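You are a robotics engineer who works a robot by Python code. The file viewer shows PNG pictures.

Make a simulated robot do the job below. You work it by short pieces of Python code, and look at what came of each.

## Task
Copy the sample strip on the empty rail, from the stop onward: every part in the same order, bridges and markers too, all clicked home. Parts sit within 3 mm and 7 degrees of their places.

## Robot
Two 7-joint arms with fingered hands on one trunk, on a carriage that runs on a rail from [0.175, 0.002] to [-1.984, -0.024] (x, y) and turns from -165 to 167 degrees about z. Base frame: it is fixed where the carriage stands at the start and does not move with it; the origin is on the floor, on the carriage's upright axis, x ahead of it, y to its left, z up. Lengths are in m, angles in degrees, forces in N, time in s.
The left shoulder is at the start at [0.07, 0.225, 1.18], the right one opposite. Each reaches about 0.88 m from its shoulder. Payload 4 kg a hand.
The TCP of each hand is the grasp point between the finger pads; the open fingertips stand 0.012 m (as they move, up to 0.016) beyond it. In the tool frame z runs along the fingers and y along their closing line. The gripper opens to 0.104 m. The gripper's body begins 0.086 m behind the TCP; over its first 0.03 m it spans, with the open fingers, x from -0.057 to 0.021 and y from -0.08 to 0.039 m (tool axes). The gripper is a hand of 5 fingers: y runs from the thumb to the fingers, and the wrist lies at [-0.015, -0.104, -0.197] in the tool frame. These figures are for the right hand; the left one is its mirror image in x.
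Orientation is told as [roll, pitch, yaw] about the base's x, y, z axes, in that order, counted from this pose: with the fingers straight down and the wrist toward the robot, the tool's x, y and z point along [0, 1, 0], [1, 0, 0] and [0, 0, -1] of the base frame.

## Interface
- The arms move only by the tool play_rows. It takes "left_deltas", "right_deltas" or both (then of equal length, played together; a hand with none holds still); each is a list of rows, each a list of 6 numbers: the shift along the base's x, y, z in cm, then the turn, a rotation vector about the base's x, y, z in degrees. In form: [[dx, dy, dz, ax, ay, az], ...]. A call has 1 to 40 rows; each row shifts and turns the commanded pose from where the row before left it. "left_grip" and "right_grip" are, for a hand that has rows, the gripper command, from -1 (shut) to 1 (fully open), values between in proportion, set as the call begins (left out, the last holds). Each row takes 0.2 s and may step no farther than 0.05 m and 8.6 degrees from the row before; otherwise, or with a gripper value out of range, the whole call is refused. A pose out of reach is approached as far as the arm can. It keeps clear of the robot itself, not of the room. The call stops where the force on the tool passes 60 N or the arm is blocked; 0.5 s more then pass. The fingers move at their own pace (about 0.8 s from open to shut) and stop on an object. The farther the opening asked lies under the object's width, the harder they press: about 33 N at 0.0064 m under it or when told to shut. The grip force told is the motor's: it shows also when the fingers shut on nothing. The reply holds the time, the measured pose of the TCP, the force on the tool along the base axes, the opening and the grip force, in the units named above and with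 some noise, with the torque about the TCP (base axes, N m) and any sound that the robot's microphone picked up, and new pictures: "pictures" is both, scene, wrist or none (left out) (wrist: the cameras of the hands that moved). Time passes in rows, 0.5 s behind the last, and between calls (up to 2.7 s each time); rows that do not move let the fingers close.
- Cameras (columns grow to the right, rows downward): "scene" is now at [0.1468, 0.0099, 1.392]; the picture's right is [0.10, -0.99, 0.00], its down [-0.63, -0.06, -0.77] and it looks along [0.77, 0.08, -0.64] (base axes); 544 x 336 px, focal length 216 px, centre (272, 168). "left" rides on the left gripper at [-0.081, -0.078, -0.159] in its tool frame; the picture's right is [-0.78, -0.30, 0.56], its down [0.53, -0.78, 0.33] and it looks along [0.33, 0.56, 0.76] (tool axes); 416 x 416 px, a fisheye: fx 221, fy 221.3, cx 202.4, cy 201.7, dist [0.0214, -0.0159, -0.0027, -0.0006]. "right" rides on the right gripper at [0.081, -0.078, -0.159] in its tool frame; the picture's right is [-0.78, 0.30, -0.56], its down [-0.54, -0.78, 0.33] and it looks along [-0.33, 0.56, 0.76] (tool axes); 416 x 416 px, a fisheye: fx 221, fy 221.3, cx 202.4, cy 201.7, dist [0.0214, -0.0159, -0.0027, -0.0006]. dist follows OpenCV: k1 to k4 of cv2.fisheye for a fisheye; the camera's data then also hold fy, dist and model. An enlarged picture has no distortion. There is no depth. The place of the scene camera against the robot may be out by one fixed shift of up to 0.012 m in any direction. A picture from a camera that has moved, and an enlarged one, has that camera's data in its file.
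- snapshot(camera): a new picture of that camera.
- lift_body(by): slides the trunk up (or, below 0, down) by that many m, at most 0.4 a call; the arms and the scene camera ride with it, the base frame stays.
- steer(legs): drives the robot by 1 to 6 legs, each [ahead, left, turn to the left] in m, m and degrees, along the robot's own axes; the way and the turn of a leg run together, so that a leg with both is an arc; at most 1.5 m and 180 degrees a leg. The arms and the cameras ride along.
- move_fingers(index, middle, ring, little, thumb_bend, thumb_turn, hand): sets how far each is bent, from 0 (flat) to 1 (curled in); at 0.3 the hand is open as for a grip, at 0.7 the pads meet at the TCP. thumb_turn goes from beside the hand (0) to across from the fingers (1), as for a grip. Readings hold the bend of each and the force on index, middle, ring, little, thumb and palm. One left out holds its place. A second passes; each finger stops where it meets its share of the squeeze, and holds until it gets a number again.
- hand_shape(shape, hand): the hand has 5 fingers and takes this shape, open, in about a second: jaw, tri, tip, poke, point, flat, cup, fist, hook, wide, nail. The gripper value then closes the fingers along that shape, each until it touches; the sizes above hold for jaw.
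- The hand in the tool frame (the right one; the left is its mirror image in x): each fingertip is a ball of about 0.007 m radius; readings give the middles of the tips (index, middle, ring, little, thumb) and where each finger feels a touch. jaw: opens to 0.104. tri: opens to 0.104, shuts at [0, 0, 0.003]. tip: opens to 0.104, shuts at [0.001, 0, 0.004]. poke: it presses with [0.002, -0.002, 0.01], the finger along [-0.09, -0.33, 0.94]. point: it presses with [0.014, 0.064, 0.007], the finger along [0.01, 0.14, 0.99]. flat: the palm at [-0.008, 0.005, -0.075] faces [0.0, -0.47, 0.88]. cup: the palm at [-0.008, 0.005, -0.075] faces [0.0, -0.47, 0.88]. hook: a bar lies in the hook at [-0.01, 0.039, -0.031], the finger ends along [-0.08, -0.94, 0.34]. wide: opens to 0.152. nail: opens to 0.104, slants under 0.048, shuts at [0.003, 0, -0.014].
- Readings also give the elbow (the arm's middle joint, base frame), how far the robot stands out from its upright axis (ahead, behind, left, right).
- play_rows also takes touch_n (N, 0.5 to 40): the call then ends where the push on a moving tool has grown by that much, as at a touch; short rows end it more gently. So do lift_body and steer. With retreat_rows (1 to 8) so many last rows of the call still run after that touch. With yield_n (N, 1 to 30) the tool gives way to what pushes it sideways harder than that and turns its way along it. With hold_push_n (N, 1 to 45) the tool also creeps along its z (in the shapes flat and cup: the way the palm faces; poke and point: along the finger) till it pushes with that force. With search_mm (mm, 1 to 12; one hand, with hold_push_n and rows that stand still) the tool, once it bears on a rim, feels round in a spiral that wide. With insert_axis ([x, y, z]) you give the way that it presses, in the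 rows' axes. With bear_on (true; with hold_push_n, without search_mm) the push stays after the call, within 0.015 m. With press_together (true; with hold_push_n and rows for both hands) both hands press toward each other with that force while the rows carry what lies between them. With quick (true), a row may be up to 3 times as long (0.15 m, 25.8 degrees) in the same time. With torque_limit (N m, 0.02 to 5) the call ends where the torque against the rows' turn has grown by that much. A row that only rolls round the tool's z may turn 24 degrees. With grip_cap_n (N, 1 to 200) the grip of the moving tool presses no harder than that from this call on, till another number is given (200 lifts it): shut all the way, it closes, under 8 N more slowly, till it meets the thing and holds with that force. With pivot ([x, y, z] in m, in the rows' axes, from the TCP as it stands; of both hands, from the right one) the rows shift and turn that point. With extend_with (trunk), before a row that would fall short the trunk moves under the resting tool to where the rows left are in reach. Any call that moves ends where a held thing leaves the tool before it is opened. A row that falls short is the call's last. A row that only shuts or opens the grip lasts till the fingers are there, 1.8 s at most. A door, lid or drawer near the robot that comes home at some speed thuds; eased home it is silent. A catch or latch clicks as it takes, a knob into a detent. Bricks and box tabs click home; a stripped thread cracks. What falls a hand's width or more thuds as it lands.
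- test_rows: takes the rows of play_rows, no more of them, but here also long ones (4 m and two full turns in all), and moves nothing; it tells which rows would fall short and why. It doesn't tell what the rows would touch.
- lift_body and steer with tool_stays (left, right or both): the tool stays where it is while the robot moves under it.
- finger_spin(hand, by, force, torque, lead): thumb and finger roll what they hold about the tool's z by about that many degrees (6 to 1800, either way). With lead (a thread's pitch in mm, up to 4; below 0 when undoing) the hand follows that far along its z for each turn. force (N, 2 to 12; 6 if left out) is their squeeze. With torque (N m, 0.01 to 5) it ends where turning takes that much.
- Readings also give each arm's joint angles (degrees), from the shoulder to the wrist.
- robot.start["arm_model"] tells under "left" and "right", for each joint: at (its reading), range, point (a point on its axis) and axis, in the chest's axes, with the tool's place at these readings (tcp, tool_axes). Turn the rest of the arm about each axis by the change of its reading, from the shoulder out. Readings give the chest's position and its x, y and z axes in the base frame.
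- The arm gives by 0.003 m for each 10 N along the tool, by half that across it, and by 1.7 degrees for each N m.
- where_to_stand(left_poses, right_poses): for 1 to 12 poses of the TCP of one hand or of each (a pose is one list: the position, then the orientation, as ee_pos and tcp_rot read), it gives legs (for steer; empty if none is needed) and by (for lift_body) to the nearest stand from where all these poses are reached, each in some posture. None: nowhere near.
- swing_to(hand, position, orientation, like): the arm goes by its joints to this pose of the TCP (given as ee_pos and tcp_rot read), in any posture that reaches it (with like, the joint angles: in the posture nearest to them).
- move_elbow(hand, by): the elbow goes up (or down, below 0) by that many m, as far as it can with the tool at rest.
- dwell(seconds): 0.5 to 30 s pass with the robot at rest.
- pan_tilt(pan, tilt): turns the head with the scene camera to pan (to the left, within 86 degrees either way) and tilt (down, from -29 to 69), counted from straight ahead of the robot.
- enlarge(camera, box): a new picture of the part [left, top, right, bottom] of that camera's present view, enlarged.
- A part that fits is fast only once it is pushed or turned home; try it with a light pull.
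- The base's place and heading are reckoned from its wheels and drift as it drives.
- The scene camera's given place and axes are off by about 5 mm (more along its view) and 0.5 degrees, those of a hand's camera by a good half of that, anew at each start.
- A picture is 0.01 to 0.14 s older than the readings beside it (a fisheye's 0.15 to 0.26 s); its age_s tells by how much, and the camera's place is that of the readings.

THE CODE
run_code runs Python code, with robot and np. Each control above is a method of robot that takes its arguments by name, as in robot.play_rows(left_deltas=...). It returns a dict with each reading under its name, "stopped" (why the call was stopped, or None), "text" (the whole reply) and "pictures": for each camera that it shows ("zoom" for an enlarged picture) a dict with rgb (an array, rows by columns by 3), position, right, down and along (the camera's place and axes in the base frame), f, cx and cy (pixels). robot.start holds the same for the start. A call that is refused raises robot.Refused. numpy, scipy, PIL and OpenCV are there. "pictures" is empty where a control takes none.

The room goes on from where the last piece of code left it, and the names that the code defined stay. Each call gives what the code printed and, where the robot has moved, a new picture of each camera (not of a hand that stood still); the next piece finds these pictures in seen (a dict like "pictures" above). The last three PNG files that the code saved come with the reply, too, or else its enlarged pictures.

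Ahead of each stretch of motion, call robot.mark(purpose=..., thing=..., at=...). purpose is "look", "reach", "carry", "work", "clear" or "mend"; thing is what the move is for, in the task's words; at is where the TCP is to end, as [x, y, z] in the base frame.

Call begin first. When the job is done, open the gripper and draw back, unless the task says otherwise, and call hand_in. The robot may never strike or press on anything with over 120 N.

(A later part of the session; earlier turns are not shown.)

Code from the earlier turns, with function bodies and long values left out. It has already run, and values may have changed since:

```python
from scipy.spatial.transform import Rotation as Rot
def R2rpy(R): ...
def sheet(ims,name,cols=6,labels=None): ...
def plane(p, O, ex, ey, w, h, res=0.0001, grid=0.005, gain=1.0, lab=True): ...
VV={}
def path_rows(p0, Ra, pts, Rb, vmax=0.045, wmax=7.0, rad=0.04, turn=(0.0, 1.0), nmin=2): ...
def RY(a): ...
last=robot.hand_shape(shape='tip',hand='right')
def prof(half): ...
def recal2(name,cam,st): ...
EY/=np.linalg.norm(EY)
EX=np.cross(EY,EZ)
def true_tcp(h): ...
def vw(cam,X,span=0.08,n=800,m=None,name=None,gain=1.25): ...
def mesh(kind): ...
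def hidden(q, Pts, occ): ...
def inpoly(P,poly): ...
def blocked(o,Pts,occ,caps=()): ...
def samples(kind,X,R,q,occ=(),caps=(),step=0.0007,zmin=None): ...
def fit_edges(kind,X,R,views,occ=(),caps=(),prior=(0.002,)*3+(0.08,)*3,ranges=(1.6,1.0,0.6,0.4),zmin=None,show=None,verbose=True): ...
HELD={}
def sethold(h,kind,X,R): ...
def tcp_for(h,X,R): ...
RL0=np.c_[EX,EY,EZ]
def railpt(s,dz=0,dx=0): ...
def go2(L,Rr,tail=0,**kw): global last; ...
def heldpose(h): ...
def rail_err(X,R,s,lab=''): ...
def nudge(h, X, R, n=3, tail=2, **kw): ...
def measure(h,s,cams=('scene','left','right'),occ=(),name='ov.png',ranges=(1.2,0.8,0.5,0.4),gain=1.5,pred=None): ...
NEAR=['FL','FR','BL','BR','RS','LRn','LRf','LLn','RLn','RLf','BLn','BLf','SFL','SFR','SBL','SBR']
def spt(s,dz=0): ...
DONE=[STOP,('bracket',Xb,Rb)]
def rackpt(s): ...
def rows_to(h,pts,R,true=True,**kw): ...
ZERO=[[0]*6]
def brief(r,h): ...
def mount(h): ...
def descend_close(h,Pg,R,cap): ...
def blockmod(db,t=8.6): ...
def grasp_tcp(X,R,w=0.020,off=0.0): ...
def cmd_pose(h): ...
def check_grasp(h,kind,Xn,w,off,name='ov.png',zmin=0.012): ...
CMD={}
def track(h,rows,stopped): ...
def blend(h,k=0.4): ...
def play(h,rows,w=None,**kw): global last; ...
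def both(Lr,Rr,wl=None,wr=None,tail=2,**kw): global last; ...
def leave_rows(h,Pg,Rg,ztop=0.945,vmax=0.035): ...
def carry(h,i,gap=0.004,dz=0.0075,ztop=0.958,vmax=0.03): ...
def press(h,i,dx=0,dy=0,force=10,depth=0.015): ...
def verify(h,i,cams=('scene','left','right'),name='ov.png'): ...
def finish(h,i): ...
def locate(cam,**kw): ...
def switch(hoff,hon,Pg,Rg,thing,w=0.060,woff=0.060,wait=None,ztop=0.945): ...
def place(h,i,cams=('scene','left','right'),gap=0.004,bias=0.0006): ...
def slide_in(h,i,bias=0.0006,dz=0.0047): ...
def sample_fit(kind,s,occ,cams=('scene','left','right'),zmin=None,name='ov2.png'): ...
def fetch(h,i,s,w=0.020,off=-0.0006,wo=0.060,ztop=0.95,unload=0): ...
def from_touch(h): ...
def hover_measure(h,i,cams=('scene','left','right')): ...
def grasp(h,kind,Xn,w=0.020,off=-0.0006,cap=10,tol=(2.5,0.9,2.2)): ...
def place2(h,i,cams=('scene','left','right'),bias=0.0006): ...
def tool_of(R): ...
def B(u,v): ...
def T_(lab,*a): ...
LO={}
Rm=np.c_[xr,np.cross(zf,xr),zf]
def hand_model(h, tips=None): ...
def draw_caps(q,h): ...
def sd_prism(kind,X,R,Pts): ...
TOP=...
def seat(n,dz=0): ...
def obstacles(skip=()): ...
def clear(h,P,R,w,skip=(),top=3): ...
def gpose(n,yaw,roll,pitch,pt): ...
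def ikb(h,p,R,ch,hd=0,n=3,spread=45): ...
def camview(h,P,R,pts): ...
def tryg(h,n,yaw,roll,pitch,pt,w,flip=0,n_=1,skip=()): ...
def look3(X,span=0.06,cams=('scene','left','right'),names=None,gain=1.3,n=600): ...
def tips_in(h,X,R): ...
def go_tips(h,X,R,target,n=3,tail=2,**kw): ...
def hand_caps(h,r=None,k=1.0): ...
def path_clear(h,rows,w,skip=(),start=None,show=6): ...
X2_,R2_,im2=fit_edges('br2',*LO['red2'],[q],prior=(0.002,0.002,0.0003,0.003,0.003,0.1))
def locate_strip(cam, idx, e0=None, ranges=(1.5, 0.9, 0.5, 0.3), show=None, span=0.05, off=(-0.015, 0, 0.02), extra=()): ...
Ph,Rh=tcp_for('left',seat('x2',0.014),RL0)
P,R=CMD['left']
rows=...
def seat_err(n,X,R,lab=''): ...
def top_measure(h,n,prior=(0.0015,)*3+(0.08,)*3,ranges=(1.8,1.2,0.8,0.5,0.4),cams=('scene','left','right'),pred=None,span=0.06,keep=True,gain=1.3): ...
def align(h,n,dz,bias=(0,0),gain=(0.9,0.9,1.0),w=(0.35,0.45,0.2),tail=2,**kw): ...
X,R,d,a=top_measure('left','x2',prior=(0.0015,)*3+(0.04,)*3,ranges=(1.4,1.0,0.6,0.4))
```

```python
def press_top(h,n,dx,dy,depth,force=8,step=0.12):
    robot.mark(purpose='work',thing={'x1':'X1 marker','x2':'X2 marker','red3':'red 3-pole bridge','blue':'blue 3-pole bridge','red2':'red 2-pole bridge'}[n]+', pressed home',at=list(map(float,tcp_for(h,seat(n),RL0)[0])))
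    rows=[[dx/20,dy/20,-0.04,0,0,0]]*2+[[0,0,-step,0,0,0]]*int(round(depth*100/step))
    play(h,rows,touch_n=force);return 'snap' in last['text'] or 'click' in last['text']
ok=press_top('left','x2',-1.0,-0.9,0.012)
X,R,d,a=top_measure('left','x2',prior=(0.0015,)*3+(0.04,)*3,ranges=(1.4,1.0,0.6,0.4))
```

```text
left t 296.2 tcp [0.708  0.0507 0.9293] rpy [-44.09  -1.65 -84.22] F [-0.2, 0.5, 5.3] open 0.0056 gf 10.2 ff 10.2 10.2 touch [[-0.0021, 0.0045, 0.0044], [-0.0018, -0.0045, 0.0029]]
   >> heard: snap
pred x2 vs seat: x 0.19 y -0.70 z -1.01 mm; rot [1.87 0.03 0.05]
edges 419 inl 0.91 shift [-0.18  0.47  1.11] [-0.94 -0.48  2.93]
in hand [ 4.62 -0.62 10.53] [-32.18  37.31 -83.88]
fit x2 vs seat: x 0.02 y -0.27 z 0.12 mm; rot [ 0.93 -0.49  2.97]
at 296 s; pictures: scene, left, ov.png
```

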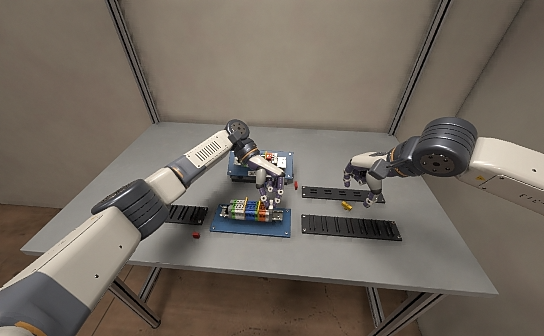

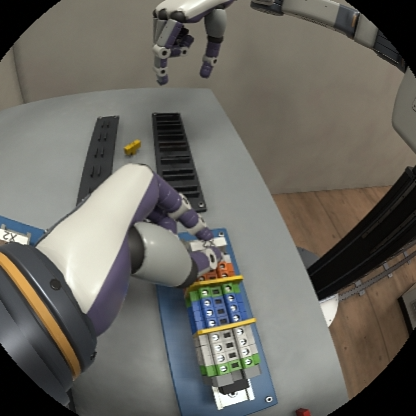

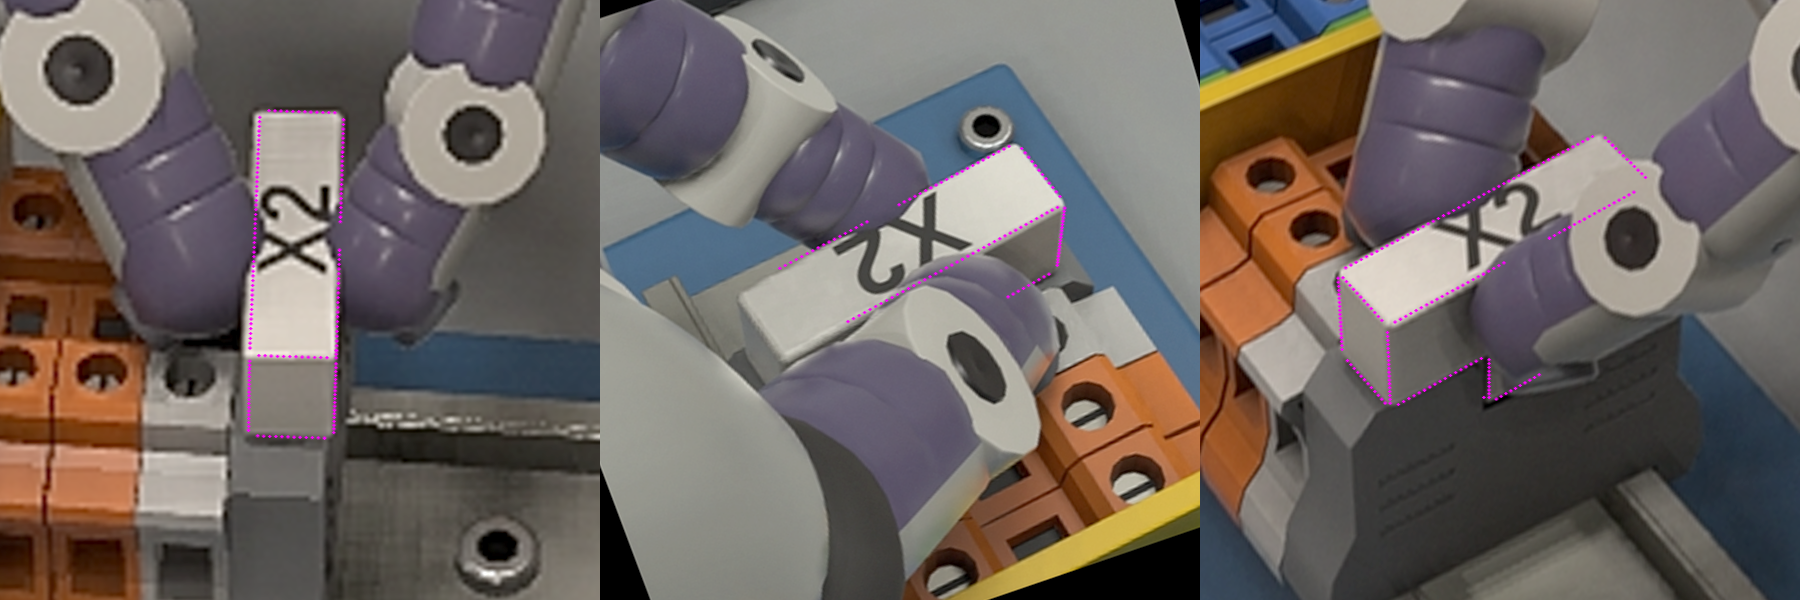

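```python
DONE.append(('marker',X.copy(),R.copy()))
Pg3,Rg3=gpose('red3',-83.3,12,0,np.array([0,0,0.0138]))
H3=Pg3+np.array([-0.003,0,0.018])
CMD['left']=true_tcp('left');P,R=CMD['left']
rows=[[0,0,0.18,0,0,0]]+ZERO+path_rows(P,R,[[P[0]+0.008,P[1],0.965],[0.83,-0.02,0.95],H3],Rg3,vmax=0.03,rad=0.035,turn=(0.15,0.8))+ZERO*2
path_clear('left',rows,0.017,skip=('table',));print(len(rows),robot.test_rows(left_deltas=rows)['text'][:300])
print(clear('left',Pg3,Rg3,0.017,skip=('red3',),top=5))
```

```text
0:2 w_block13/ttip | 1:2 w_block13/ttip | 2:2 w_marker16/ttip | 3:8 w_marker16/ttip | 4:18 w_marker16/ttip | 5:25 w_marker16/ttip | 14:22 red3/itip | 15:14 red3/ttip | 16:11 red3/ttip | 17:11 red3/ttip | 18:11 red3/ttip |
19 every row is in reach
left fingertips at the last pose, as now bent (base frame): [[0.85, -0.029, 0.883], [0.847, -0.019, 0.946], [0.861, -0.016, 0.956], [0.872, -0.013, 0.964], [0.848, -0.01, 0.884]]
[(0.3, 'brack', 'itip'), (8.3, 'table', 'ttip'), (10.3, 's_plate', 'ttip'), (12.1, 'stand', 'ttip'), (22.6, 's_rail', 'thenar')]
at 296 s; pictures: scene
```

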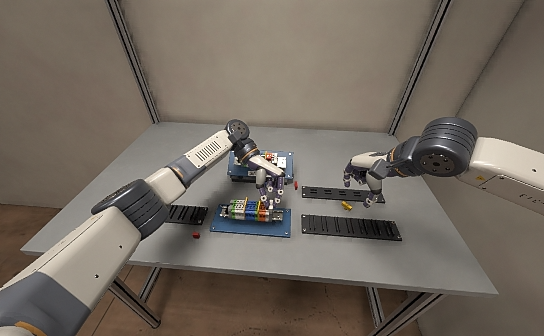

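```python
robot.mark(purpose='reach',thing='red 3-pole bridge',at=list(map(float,Pg3)))
play('left',rows,w=0.017)
X,R=LO['red3'];vs=look3(X+[0,0,0.014],0.06,names=None)
X,R,ims=fit_edges('br3',X,R,vs,caps=hand_caps('left'),prior=(0.001,0.001,0.0005,0.003,0.003,0.02),ranges=(1.0,0.6,0.4))
print(X,R2rpy(tool_of(R)));tips_in('left',X,R)
vs=[vw(c,seat('x2',0.003),0.06,600) for c in ('scene','left','right')]
Xm,Rm,im2=fit_edges('marker',*DONE[16][1:],vs,occ=DONE[11:16],prior=(0.001,)*3+(0.04,)*3,ranges=(1.0,0.6,0.4));seat_err('x2',Xm,Rm)
sheet(ims+im2,'ov.png',3)
```

```text
left t 300.1 tcp [ 0.8493 -0.0226  0.8875] rpy [ 11.53   0.36 -83.43] F [-0.1, -0.2, -0.5] open 0.0166 gf 0.0 ff 0.0 0.0 touch []
edges 538 inl 0.90 shift [-0.03  0.34 -0.33] [ 0.01 -0.01 -0.06]
[ 0.8553 -0.0219  0.8515] [  0.0334   0.0182 -83.3697]
tips in part frame [16.6 -4.4 33. ] [-15.2  -5.1  33.8]
Traceback (most recent call last):
  File "code138", line 7, in <module>
    vs=[vw(c,seat('x2',0.003),0.06,600) for c in ('scene','left','right')]
        ~~^^^^^^^^^^^^^^^^^^^^^^^^^^^^^
  File "code45", line 23, in vw
    p=corr(look(cam,X,rad=span*0.55),cam,e=CUR[cam]);q=virt(p,X,span,n,m=m)
  File "code13", line 7, in corr
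    M=np.array([p['right'],p['down'],p['along']]).T
                ~^^^^^^^^^
TypeError: 'NoneType' object is not subscriptable
at 300 s; pictures: scene, left, 4960_zoom.png, 4961_zoom.png, 4962_zoom.png
```

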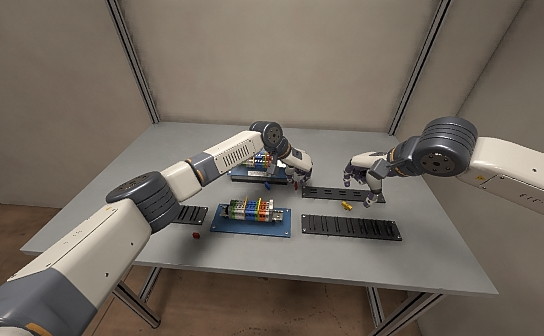

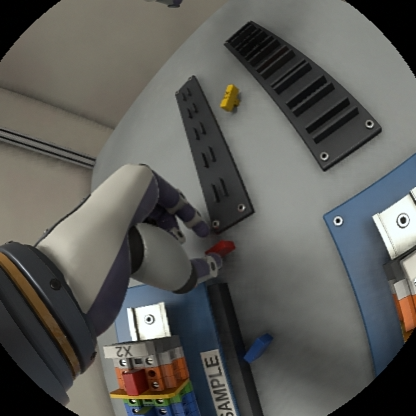

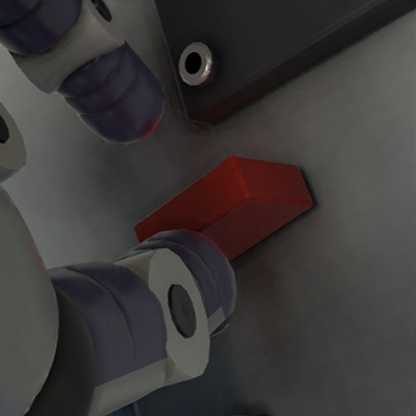

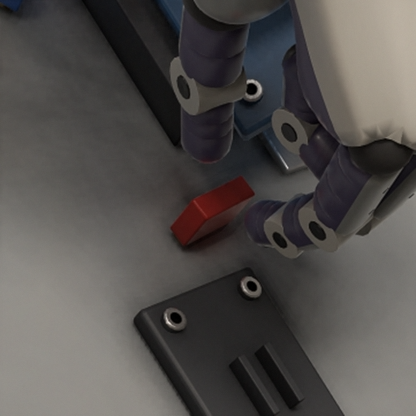

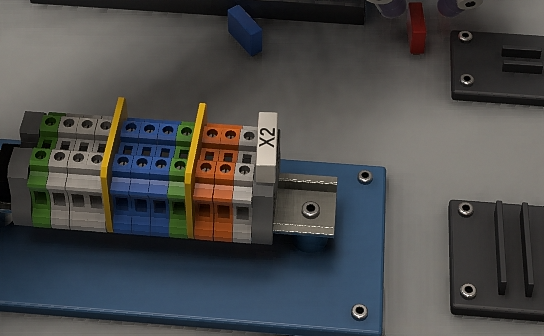

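```python
vs=[vw(c,seat('x2',0.003),0.06,600) for c in ('scene','right')]
Xm,Rm,im2=fit_edges('marker',*DONE[16][1:],vs,occ=DONE[11:16],prior=(0.001,)*3+(0.04,)*3,ranges=(1.0,0.6,0.4));seat_err('x2',Xm,Rm);DONE[16]=('marker',Xm,Rm)
LO['red3']=(X,R)
go_tips('left',X,R,(0.4,1.0,13.6),n=3,touch_n=3)
vs=look3(X+[0,0,0.012],0.06,names=None)
X,R,ims=fit_edges('br3',X,R,vs,caps=hand_caps('left'),prior=(0.001,0.001,0.0005,0.003,0.003,0.02),ranges=(1.0,0.6,0.4))
print(X,R2rpy(tool_of(R)));tips_in('left',X,R);sheet(ims+im2,'ov.png',3)
```

```text
edges 370 inl 0.86 shift [-0.08  0.02  0.29] [ 0.72 -0.14 -0.19]
 x2 vs seat: x -0.06 y -0.25 z 0.41 mm; rot [ 1.65 -0.61  2.78]
tips in part frame [16.6 -4.4 33. ] [-15.2  -5.1  33.8]
left t 301.5 tcp [ 0.8562 -0.0197  0.868 ] rpy [ 11.59   0.36 -83.44] F [-0.7, 0.3, -0.1] open 0.0165 gf 0.1 ff 0.3 0.0 touch [[-0.0024, 0.0205, 0.0089]]
edges 550 inl 0.88 shift [-0.01  0.05 -0.05] [-0.01 -0.01  0.13]
[ 0.8553 -0.0219  0.8514] [  0.0227   0.0095 -83.2442]
tips in part frame [14.8  1.7 12.6] [-16.1   0.2  14. ]
at 302 s; pictures: scene, left, ov.png
```

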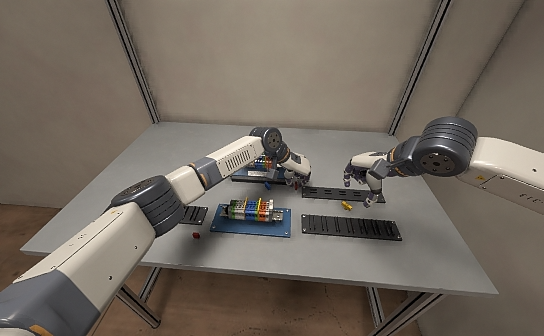

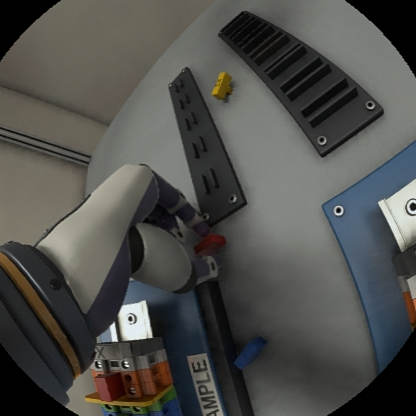

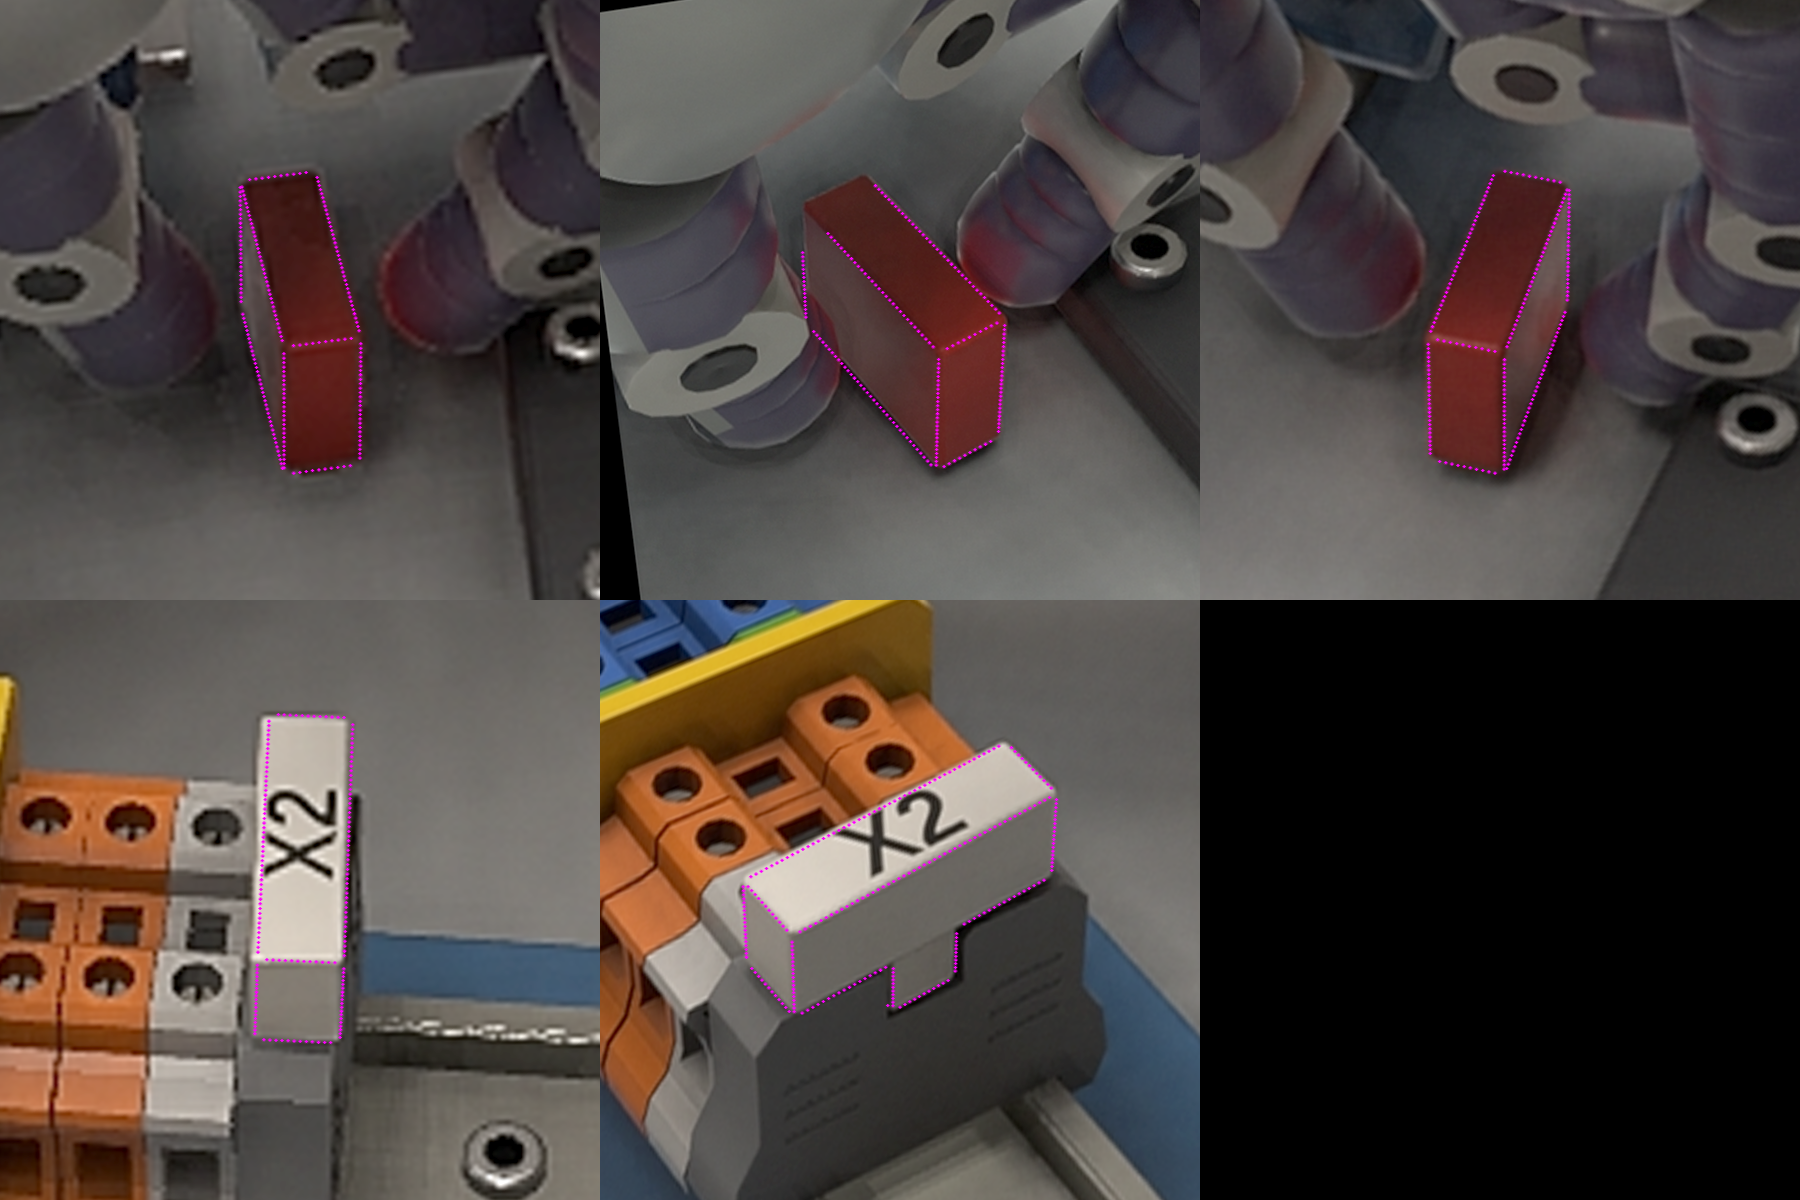

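```python
LO['red3']=(X,R);d=R@np.array([0.08,0,0.10])
play('left',[list(d)+[0,0,0]]+ZERO*3,w=0.0,grip_cap_n=10)
vs=look3(X+[0,0,0.012],0.06,names=None)
X,R,ims=fit_edges('br3',X,R,vs,caps=hand_caps('left'),prior=(0.002,0.001,0.001,0.05,0.08,0.08),ranges=(1.8,1.2,0.8,0.5,0.4))
print(X,R2rpy(tool_of(R)));tips_in('left',X,R);sheet(ims,'ov.png',3);sethold('left','br3',X,R)
```

```text
left t 302.8 tcp [ 0.8549 -0.0212  0.8693] rpy [ 11.56   0.27 -83.52] F [-0.7, 0.5, -0.7] open 0.0051 gf 10.5 ff 9.0 9.0 touch [[-0.001, 0.0046, 0.0027], [0.0004, -0.0043, 0.0029]]
edges 477 inl 0.84 shift [-0.3  -0.4   1.18] [-1.74  6.07 -2.5 ]
[ 0.8549 -0.0216  0.8526] [ -1.8525   6.0441 -85.848 ]
tips in part frame [ 8.   1.  13.3] [-8.6  0.7 13.4]
in hand [-4.07 -1.22 15.51] [  5.59 -13.32   2.83]
at 303 s; pictures: scene, left, ov.png
```

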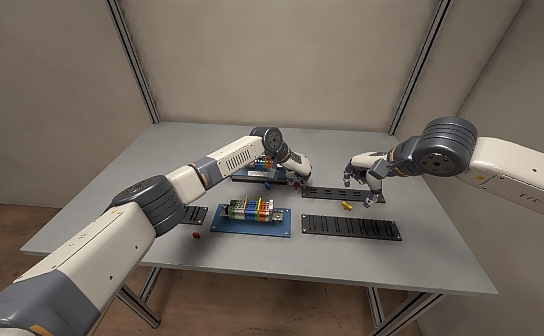

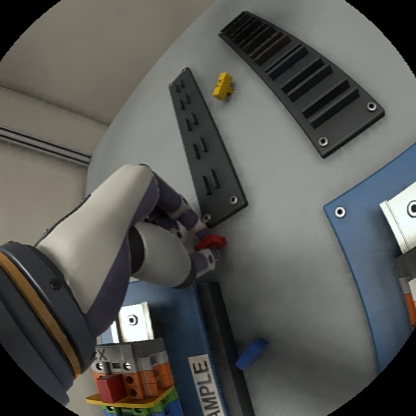

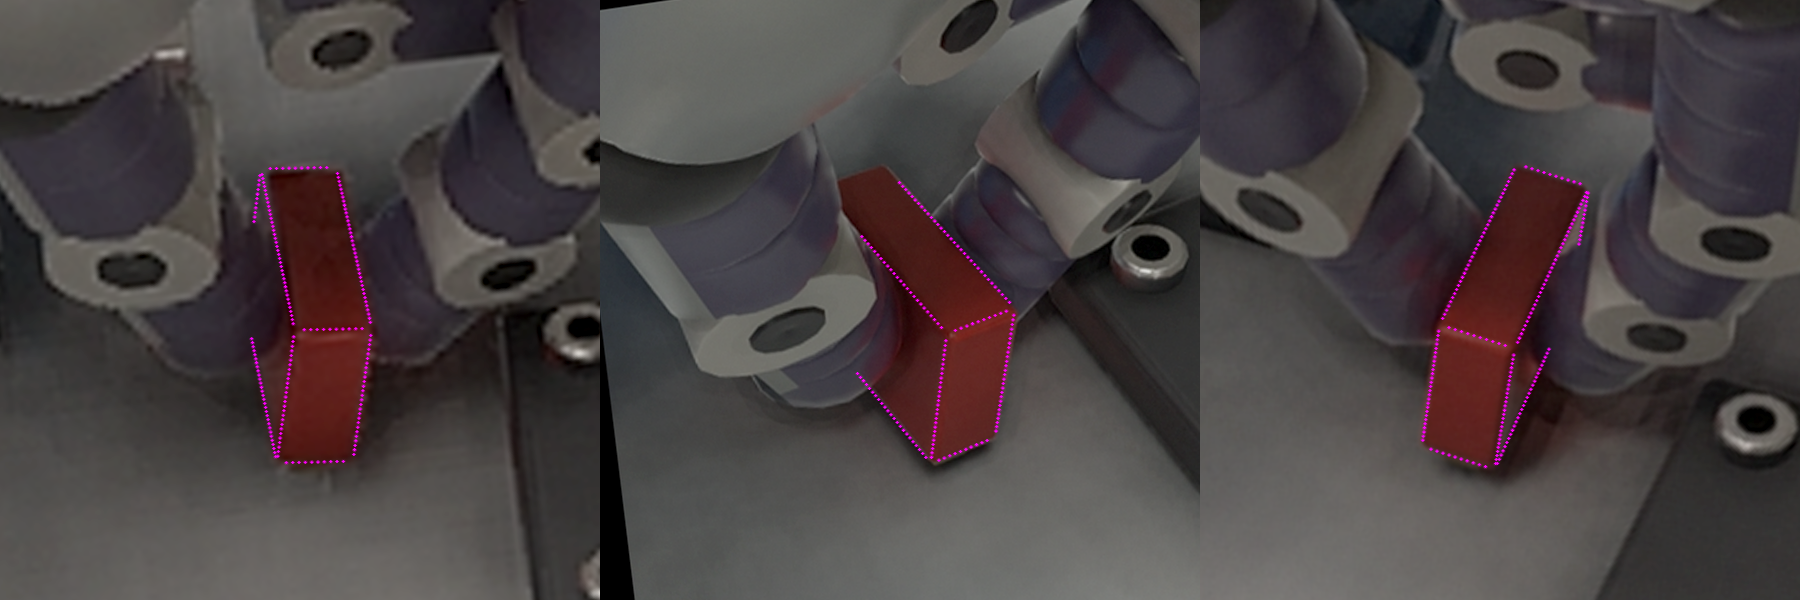

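```python
del LO['red3']
def carry_top(h,n,via,hover=0.012,turn=(0.2,0.88),vmax=0.025,go=False):
    Ph,Rh=tcp_for(h,seat(n,hover),RL0);CMD[h]=true_tcp(h);P,R=CMD[h];print(Ph,R2rpy(Rh))
    rows=path_rows(P,R,via(P,Ph)+[Ph],Rh,vmax=vmax,rad=0.03,turn=turn)+ZERO*2
    path_clear(h,rows,0.008,skip=('table',));t=robot.test_rows(**{h+'_deltas':rows})['text'];print(len(rows),t[:200]);return rows
rows=carry_top('left','red3',lambda P,Ph:[P+[-0.012,0,0.045],[0.79,0.02,0.972],[Ph[0]+0.003,Ph[1]-0.004,0.972]])
```

```text
[0.7031 0.137  0.9426] [13.2223 -5.8623  2.8056]
0:6 brack/itip | 1:10 s_plate/ttip | 2:21 s_plate/ttip | 18:17 w_plate6/ttip | 19:11 w_plate6/ttip | 20:10 w_plate6/ttip | 21:10 w_plate6/ttip | 22:10 w_plate6/ttip |
23 every row is in reach
left fingertips at the last pose, as now bent (base frame): [[0.712, 0.139, 0.94], [0.694, 0.134, 0.994], [0.69, 0.149, 1.005], [0.687, 0.158, 1.013], [0.695, 0.139, 0.94]]
at 303 s; pictures: scene
```

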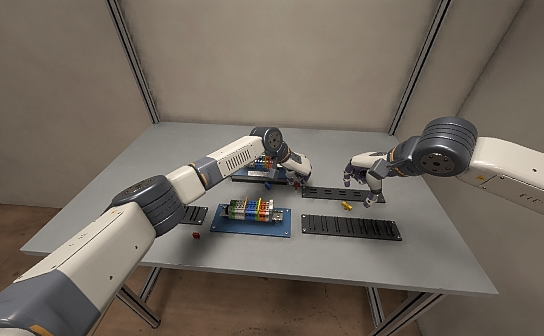

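```python
def carry_top(h,n,via,hover=0.012,ds=0.0025,turn=(0.2,0.88),vmax=0.025):
    Ph,Rh=tcp_for(h,seat(n,hover)+EY*ds,RL0);CMD[h]=true_tcp(h);P,R=CMD[h];print(Ph,R2rpy(Rh))
    rows=path_rows(P,R,via(P,Ph)+[Ph],Rh,vmax=vmax,rad=0.03,turn=turn)+ZERO*2
    path_clear(h,rows,0.008,skip=('table',));t=robot.test_rows(**{h+'_deltas':rows})['text'];print(len(rows),t[:22]);assert t.startswith('every');return rows
rows=carry_top('left','red3',lambda P,Ph:[P+[-0.012,0,0.045],[0.79,0.02,0.972],[Ph[0]+0.003,Ph[1]-0.002,0.972]])
robot.mark(purpose='carry',thing='red 3-pole bridge',at=list(map(float,tcp_for('left',seat('red3'),RL0)[0])))
play('left',rows)
X,R,d,a=top_measure('left','red3');print(last['left_joint angles'])
```

```text
[0.7031 0.1395 0.9426] [13.2223 -5.8623  2.8056]
0:6 brack/itip | 1:11 s_plate/ttip | 2:21 s_plate/ttip | 18:19 w_plate6/ttip | 19:13 w_plate6/ttip | 20:12 w_block3/ttip | 21:12 w_block3/ttip | 22:12 w_block3/ttip |
23 every row is in reach

left t 307.5 tcp [0.7027 0.141  0.9418] rpy [13.58 -5.81  2.74] F [-0.4, 0.0, -0.5] open 0.0047 gf 9.8 ff 8.5 8.6 touch [[-0.0008, 0.004, 0.002], [-0.0003, -0.0042, 0.003]]
pred red3 vs seat: x 0.87 y 4.24 z 12.67 mm; rot [0.4  0.09 0.09]
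edges 347 inl 0.74 shift [-0.65 -0.08 -0.5 ] [-0.58  0.15 -0.95]
in hand [-4.22 -1.   15.91] [  5.64 -13.94   3.76]
fit red3 vs seat: x 0.21 y 4.17 z 12.17 mm; rot [-0.18  0.25 -0.86]
[66.2, 36.0, -73.8, 119.2, 28.5, -102.9, 68.4]
at 308 s; pictures: scene, left, ov.png
```

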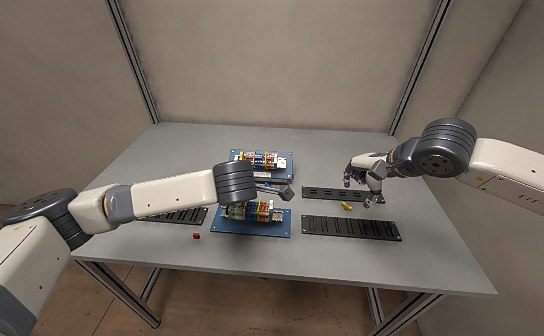

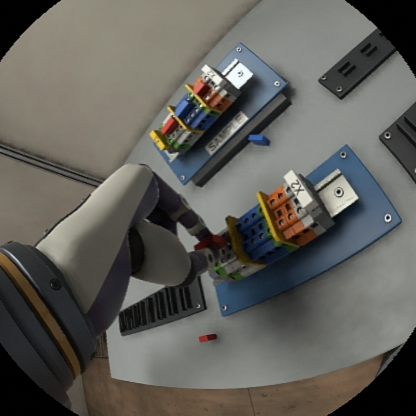

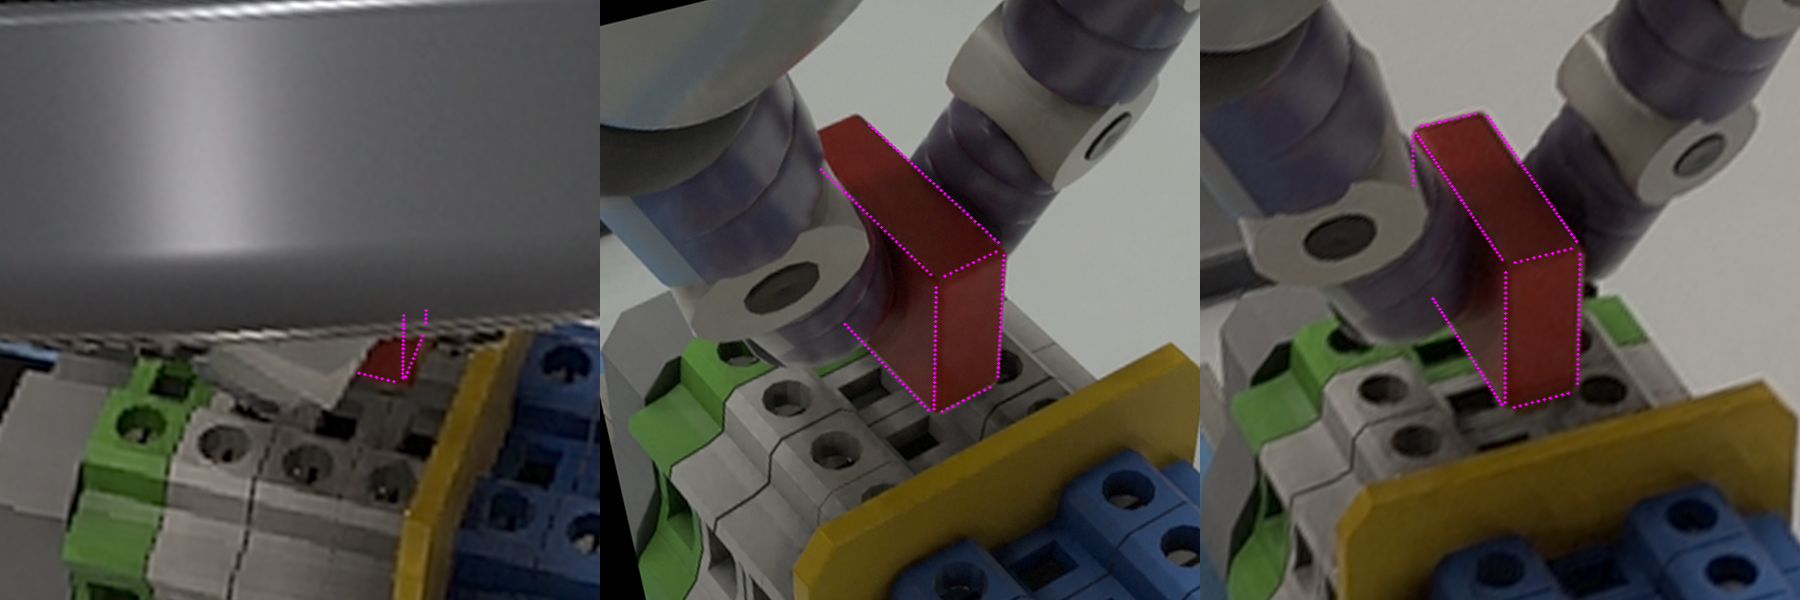

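```python
align('left','red3',0.0048,bias=(0,0.0),gain=(0.8,0.8,0.8))
X,R,d,a=top_measure('left','red3',prior=(0.001,)*3+(0.03,)*3,ranges=(1.2,0.8,0.5,0.4))
```

```text
align [-0.23 -4.22 -7.37] [ 0.15 -0.2   0.69]
left t 308.6 tcp [0.7032 0.1368 0.9345] rpy [13.71 -6.03  3.59] F [0.4, -0.5, -0.1] open 0.0047 gf 9.9 ff 8.5 8.6 touch [[-0.0007, 0.0046, 0.0033], [0.0, -0.0038, 0.0031]]
pred red3 vs seat: x 0.73 y -0.41 z 3.49 mm; rot [-0.15 -0.2   0.04]
edges 238 inl 0.75 shift [-0.71  0.15 -0.34] [ 0.53 -0.12 -1.82]
in hand [-4.1  -0.53 16.21] [  5.28 -13.51   5.58]
fit red3 vs seat: x 0.02 y -0.26 z 3.15 mm; rot [ 0.37 -0.32 -1.78]
at 309 s; pictures: scene, left, ov.png
```

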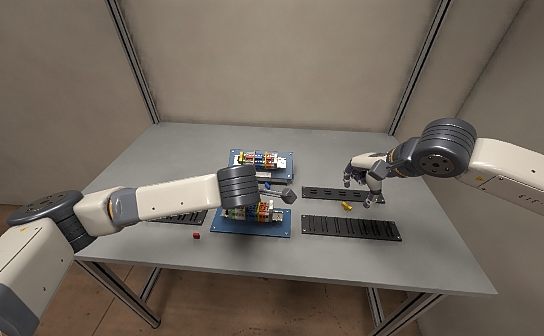

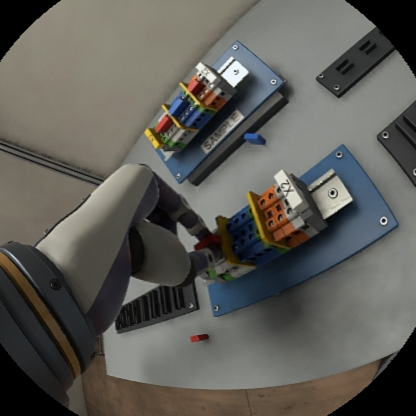

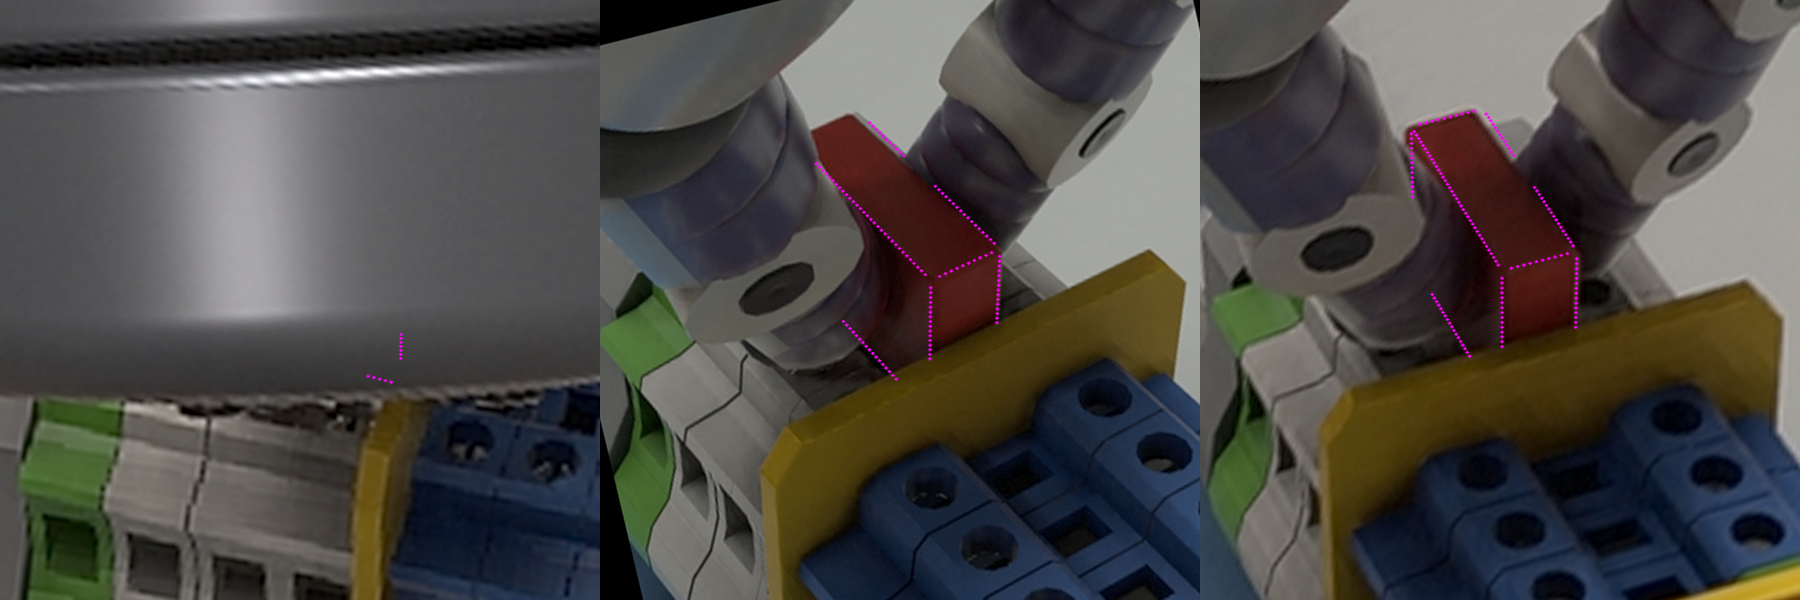

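```python
ok=press_top('left','red3',0,0.1,0.007,force=8,step=0.1)
X,R,d,a=top_measure('left','red3',prior=(0.001,)*3+(0.03,)*3,ranges=(1.2,0.8,0.5,0.4))
```

```text
left t 310.9 tcp [0.705  0.1362 0.934 ] rpy [13.54 -6.06  3.6 ] F [0.0, 1.2, 0.9] open 0.0056 gf 10.2 ff 9.0 9.8 touch [[-0.0013, 0.0042, 0.0029], [-0.0006, -0.0056, 0.0028]]
   >> stopped in row 9 (left hand): the force on the tool changed by as much as was asked; the commanded pose now lies on the row's line
pred red3 vs seat: x 0.59 y -0.36 z 1.74 mm; rot [ 0.34 -0.08 -1.94]
edges 217 inl 0.84 shift [-0.04 -0.22  0.43] [-0.56  1.68  2.07]
in hand [-4.21 -0.92 15.74] [  7.22 -13.89   3.7 ]
fit red3 vs seat: x 0.54 y -0.58 z 2.17 mm; rot [-0.2   1.6   0.14]
at 311 s; pictures: scene, ov.png
```

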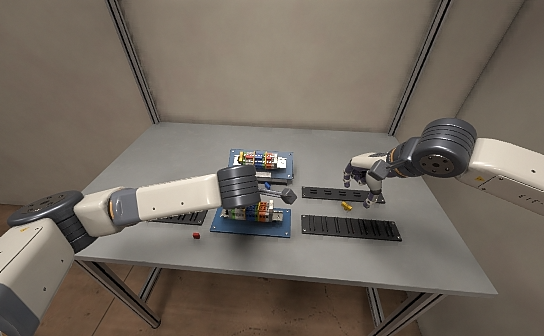

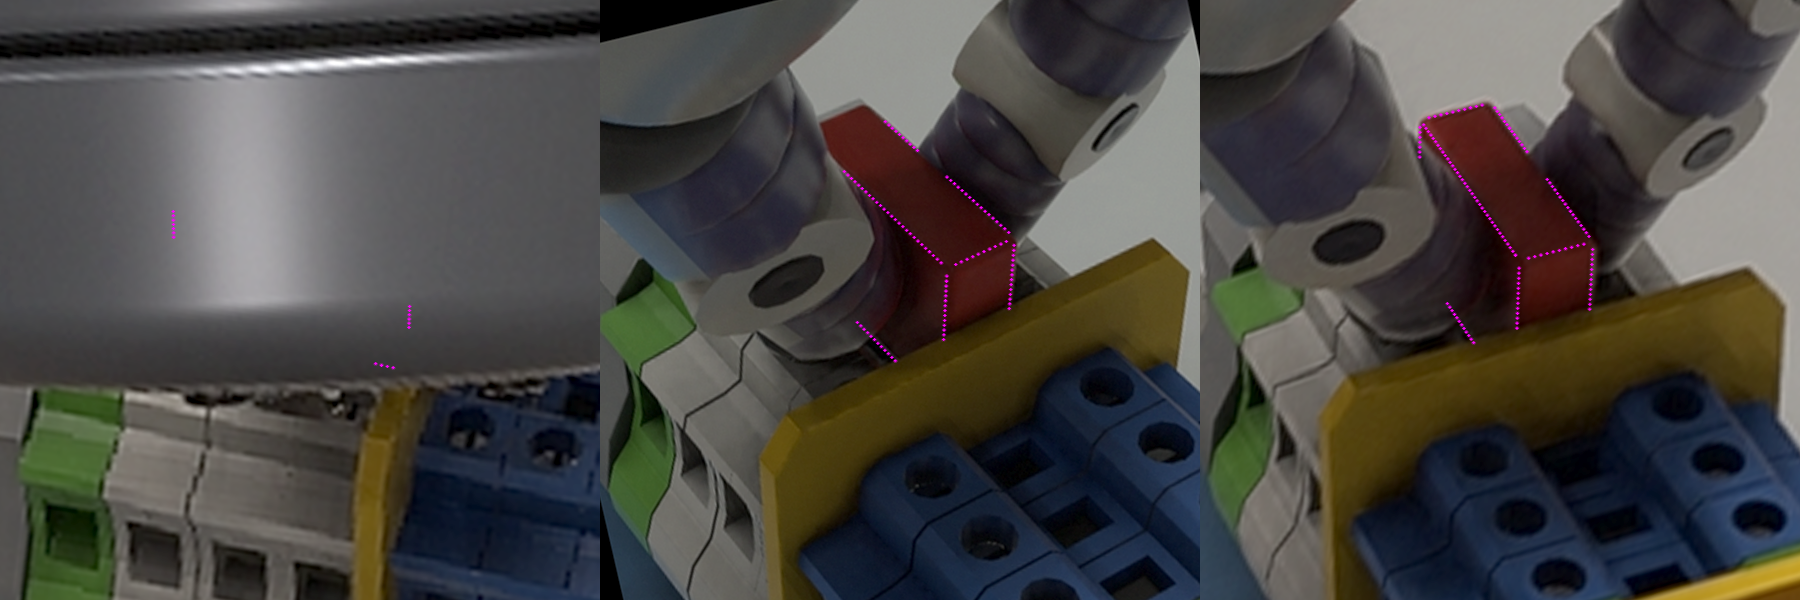

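```python
q=vw('left',railpt(-0.002,0.0335),0.04,800,name='sl',gain=1.8)
im1=plane(q,railpt(-0.002,0.0335),-EY,EX,0.036,0.024,res=0.00004,grid=0.002)
q=vw('left',railpt(-0.038,0.0335),0.04,800,name='sl2',gain=1.8)
im2=plane(q,railpt(-0.038,0.0335),-EY,EX,0.036,0.024,res=0.00004,grid=0.002)
Xb,Rb=LO['blue']
im3=plane(VV['blue_rightC'],Xb+Rb@[-0.002,0,0],-Rb[:,1],Rb[:,2],0.036,0.024,res=0.00004,grid=0.002,gain=1.6)
im4=plane(VV['blue_rightB'],Xb+Rb@[0,-0.0103,0],Rb[:,0],Rb[:,2],0.036,0.024,res=0.00004,grid=0.002,gain=1.8)
sheet([im1,im2,im3,im4],'a.png',2)
for i in (3,4,5):
    k,Xp,Rp=DONE[i];vs=[vw(c,Xp+[-0.012,0,0.025],0.06,600,gain=1.5) for c in ('scene','left','right')]
    Xf,Rf,ims=fit_edges(k,Xp,Rp,vs,occ=[d for j,d in enumerate(DONE) if j!=i and j<9]+[('br3',X,R)],caps=hand_caps('left'),prior=(0.001,)*3+(0.01,)*3,ranges=(0.9,0.5,0.3))
sheet(ims,'ov.png',3)
```

```text
edges 417 inl 0.95 shift [-0.12  0.22 -0.31] [-0.05  0.06  0.14]
edges 467 inl 0.96 shift [-0.03 -0.04  0.31] [ 0.   -0.31  0.04]
edges 265 inl 0.95 shift [-0.09  0.03  0.39] [-0.16  0.1   0.04]
at 311 s; pictures: a.png, ov.png
```

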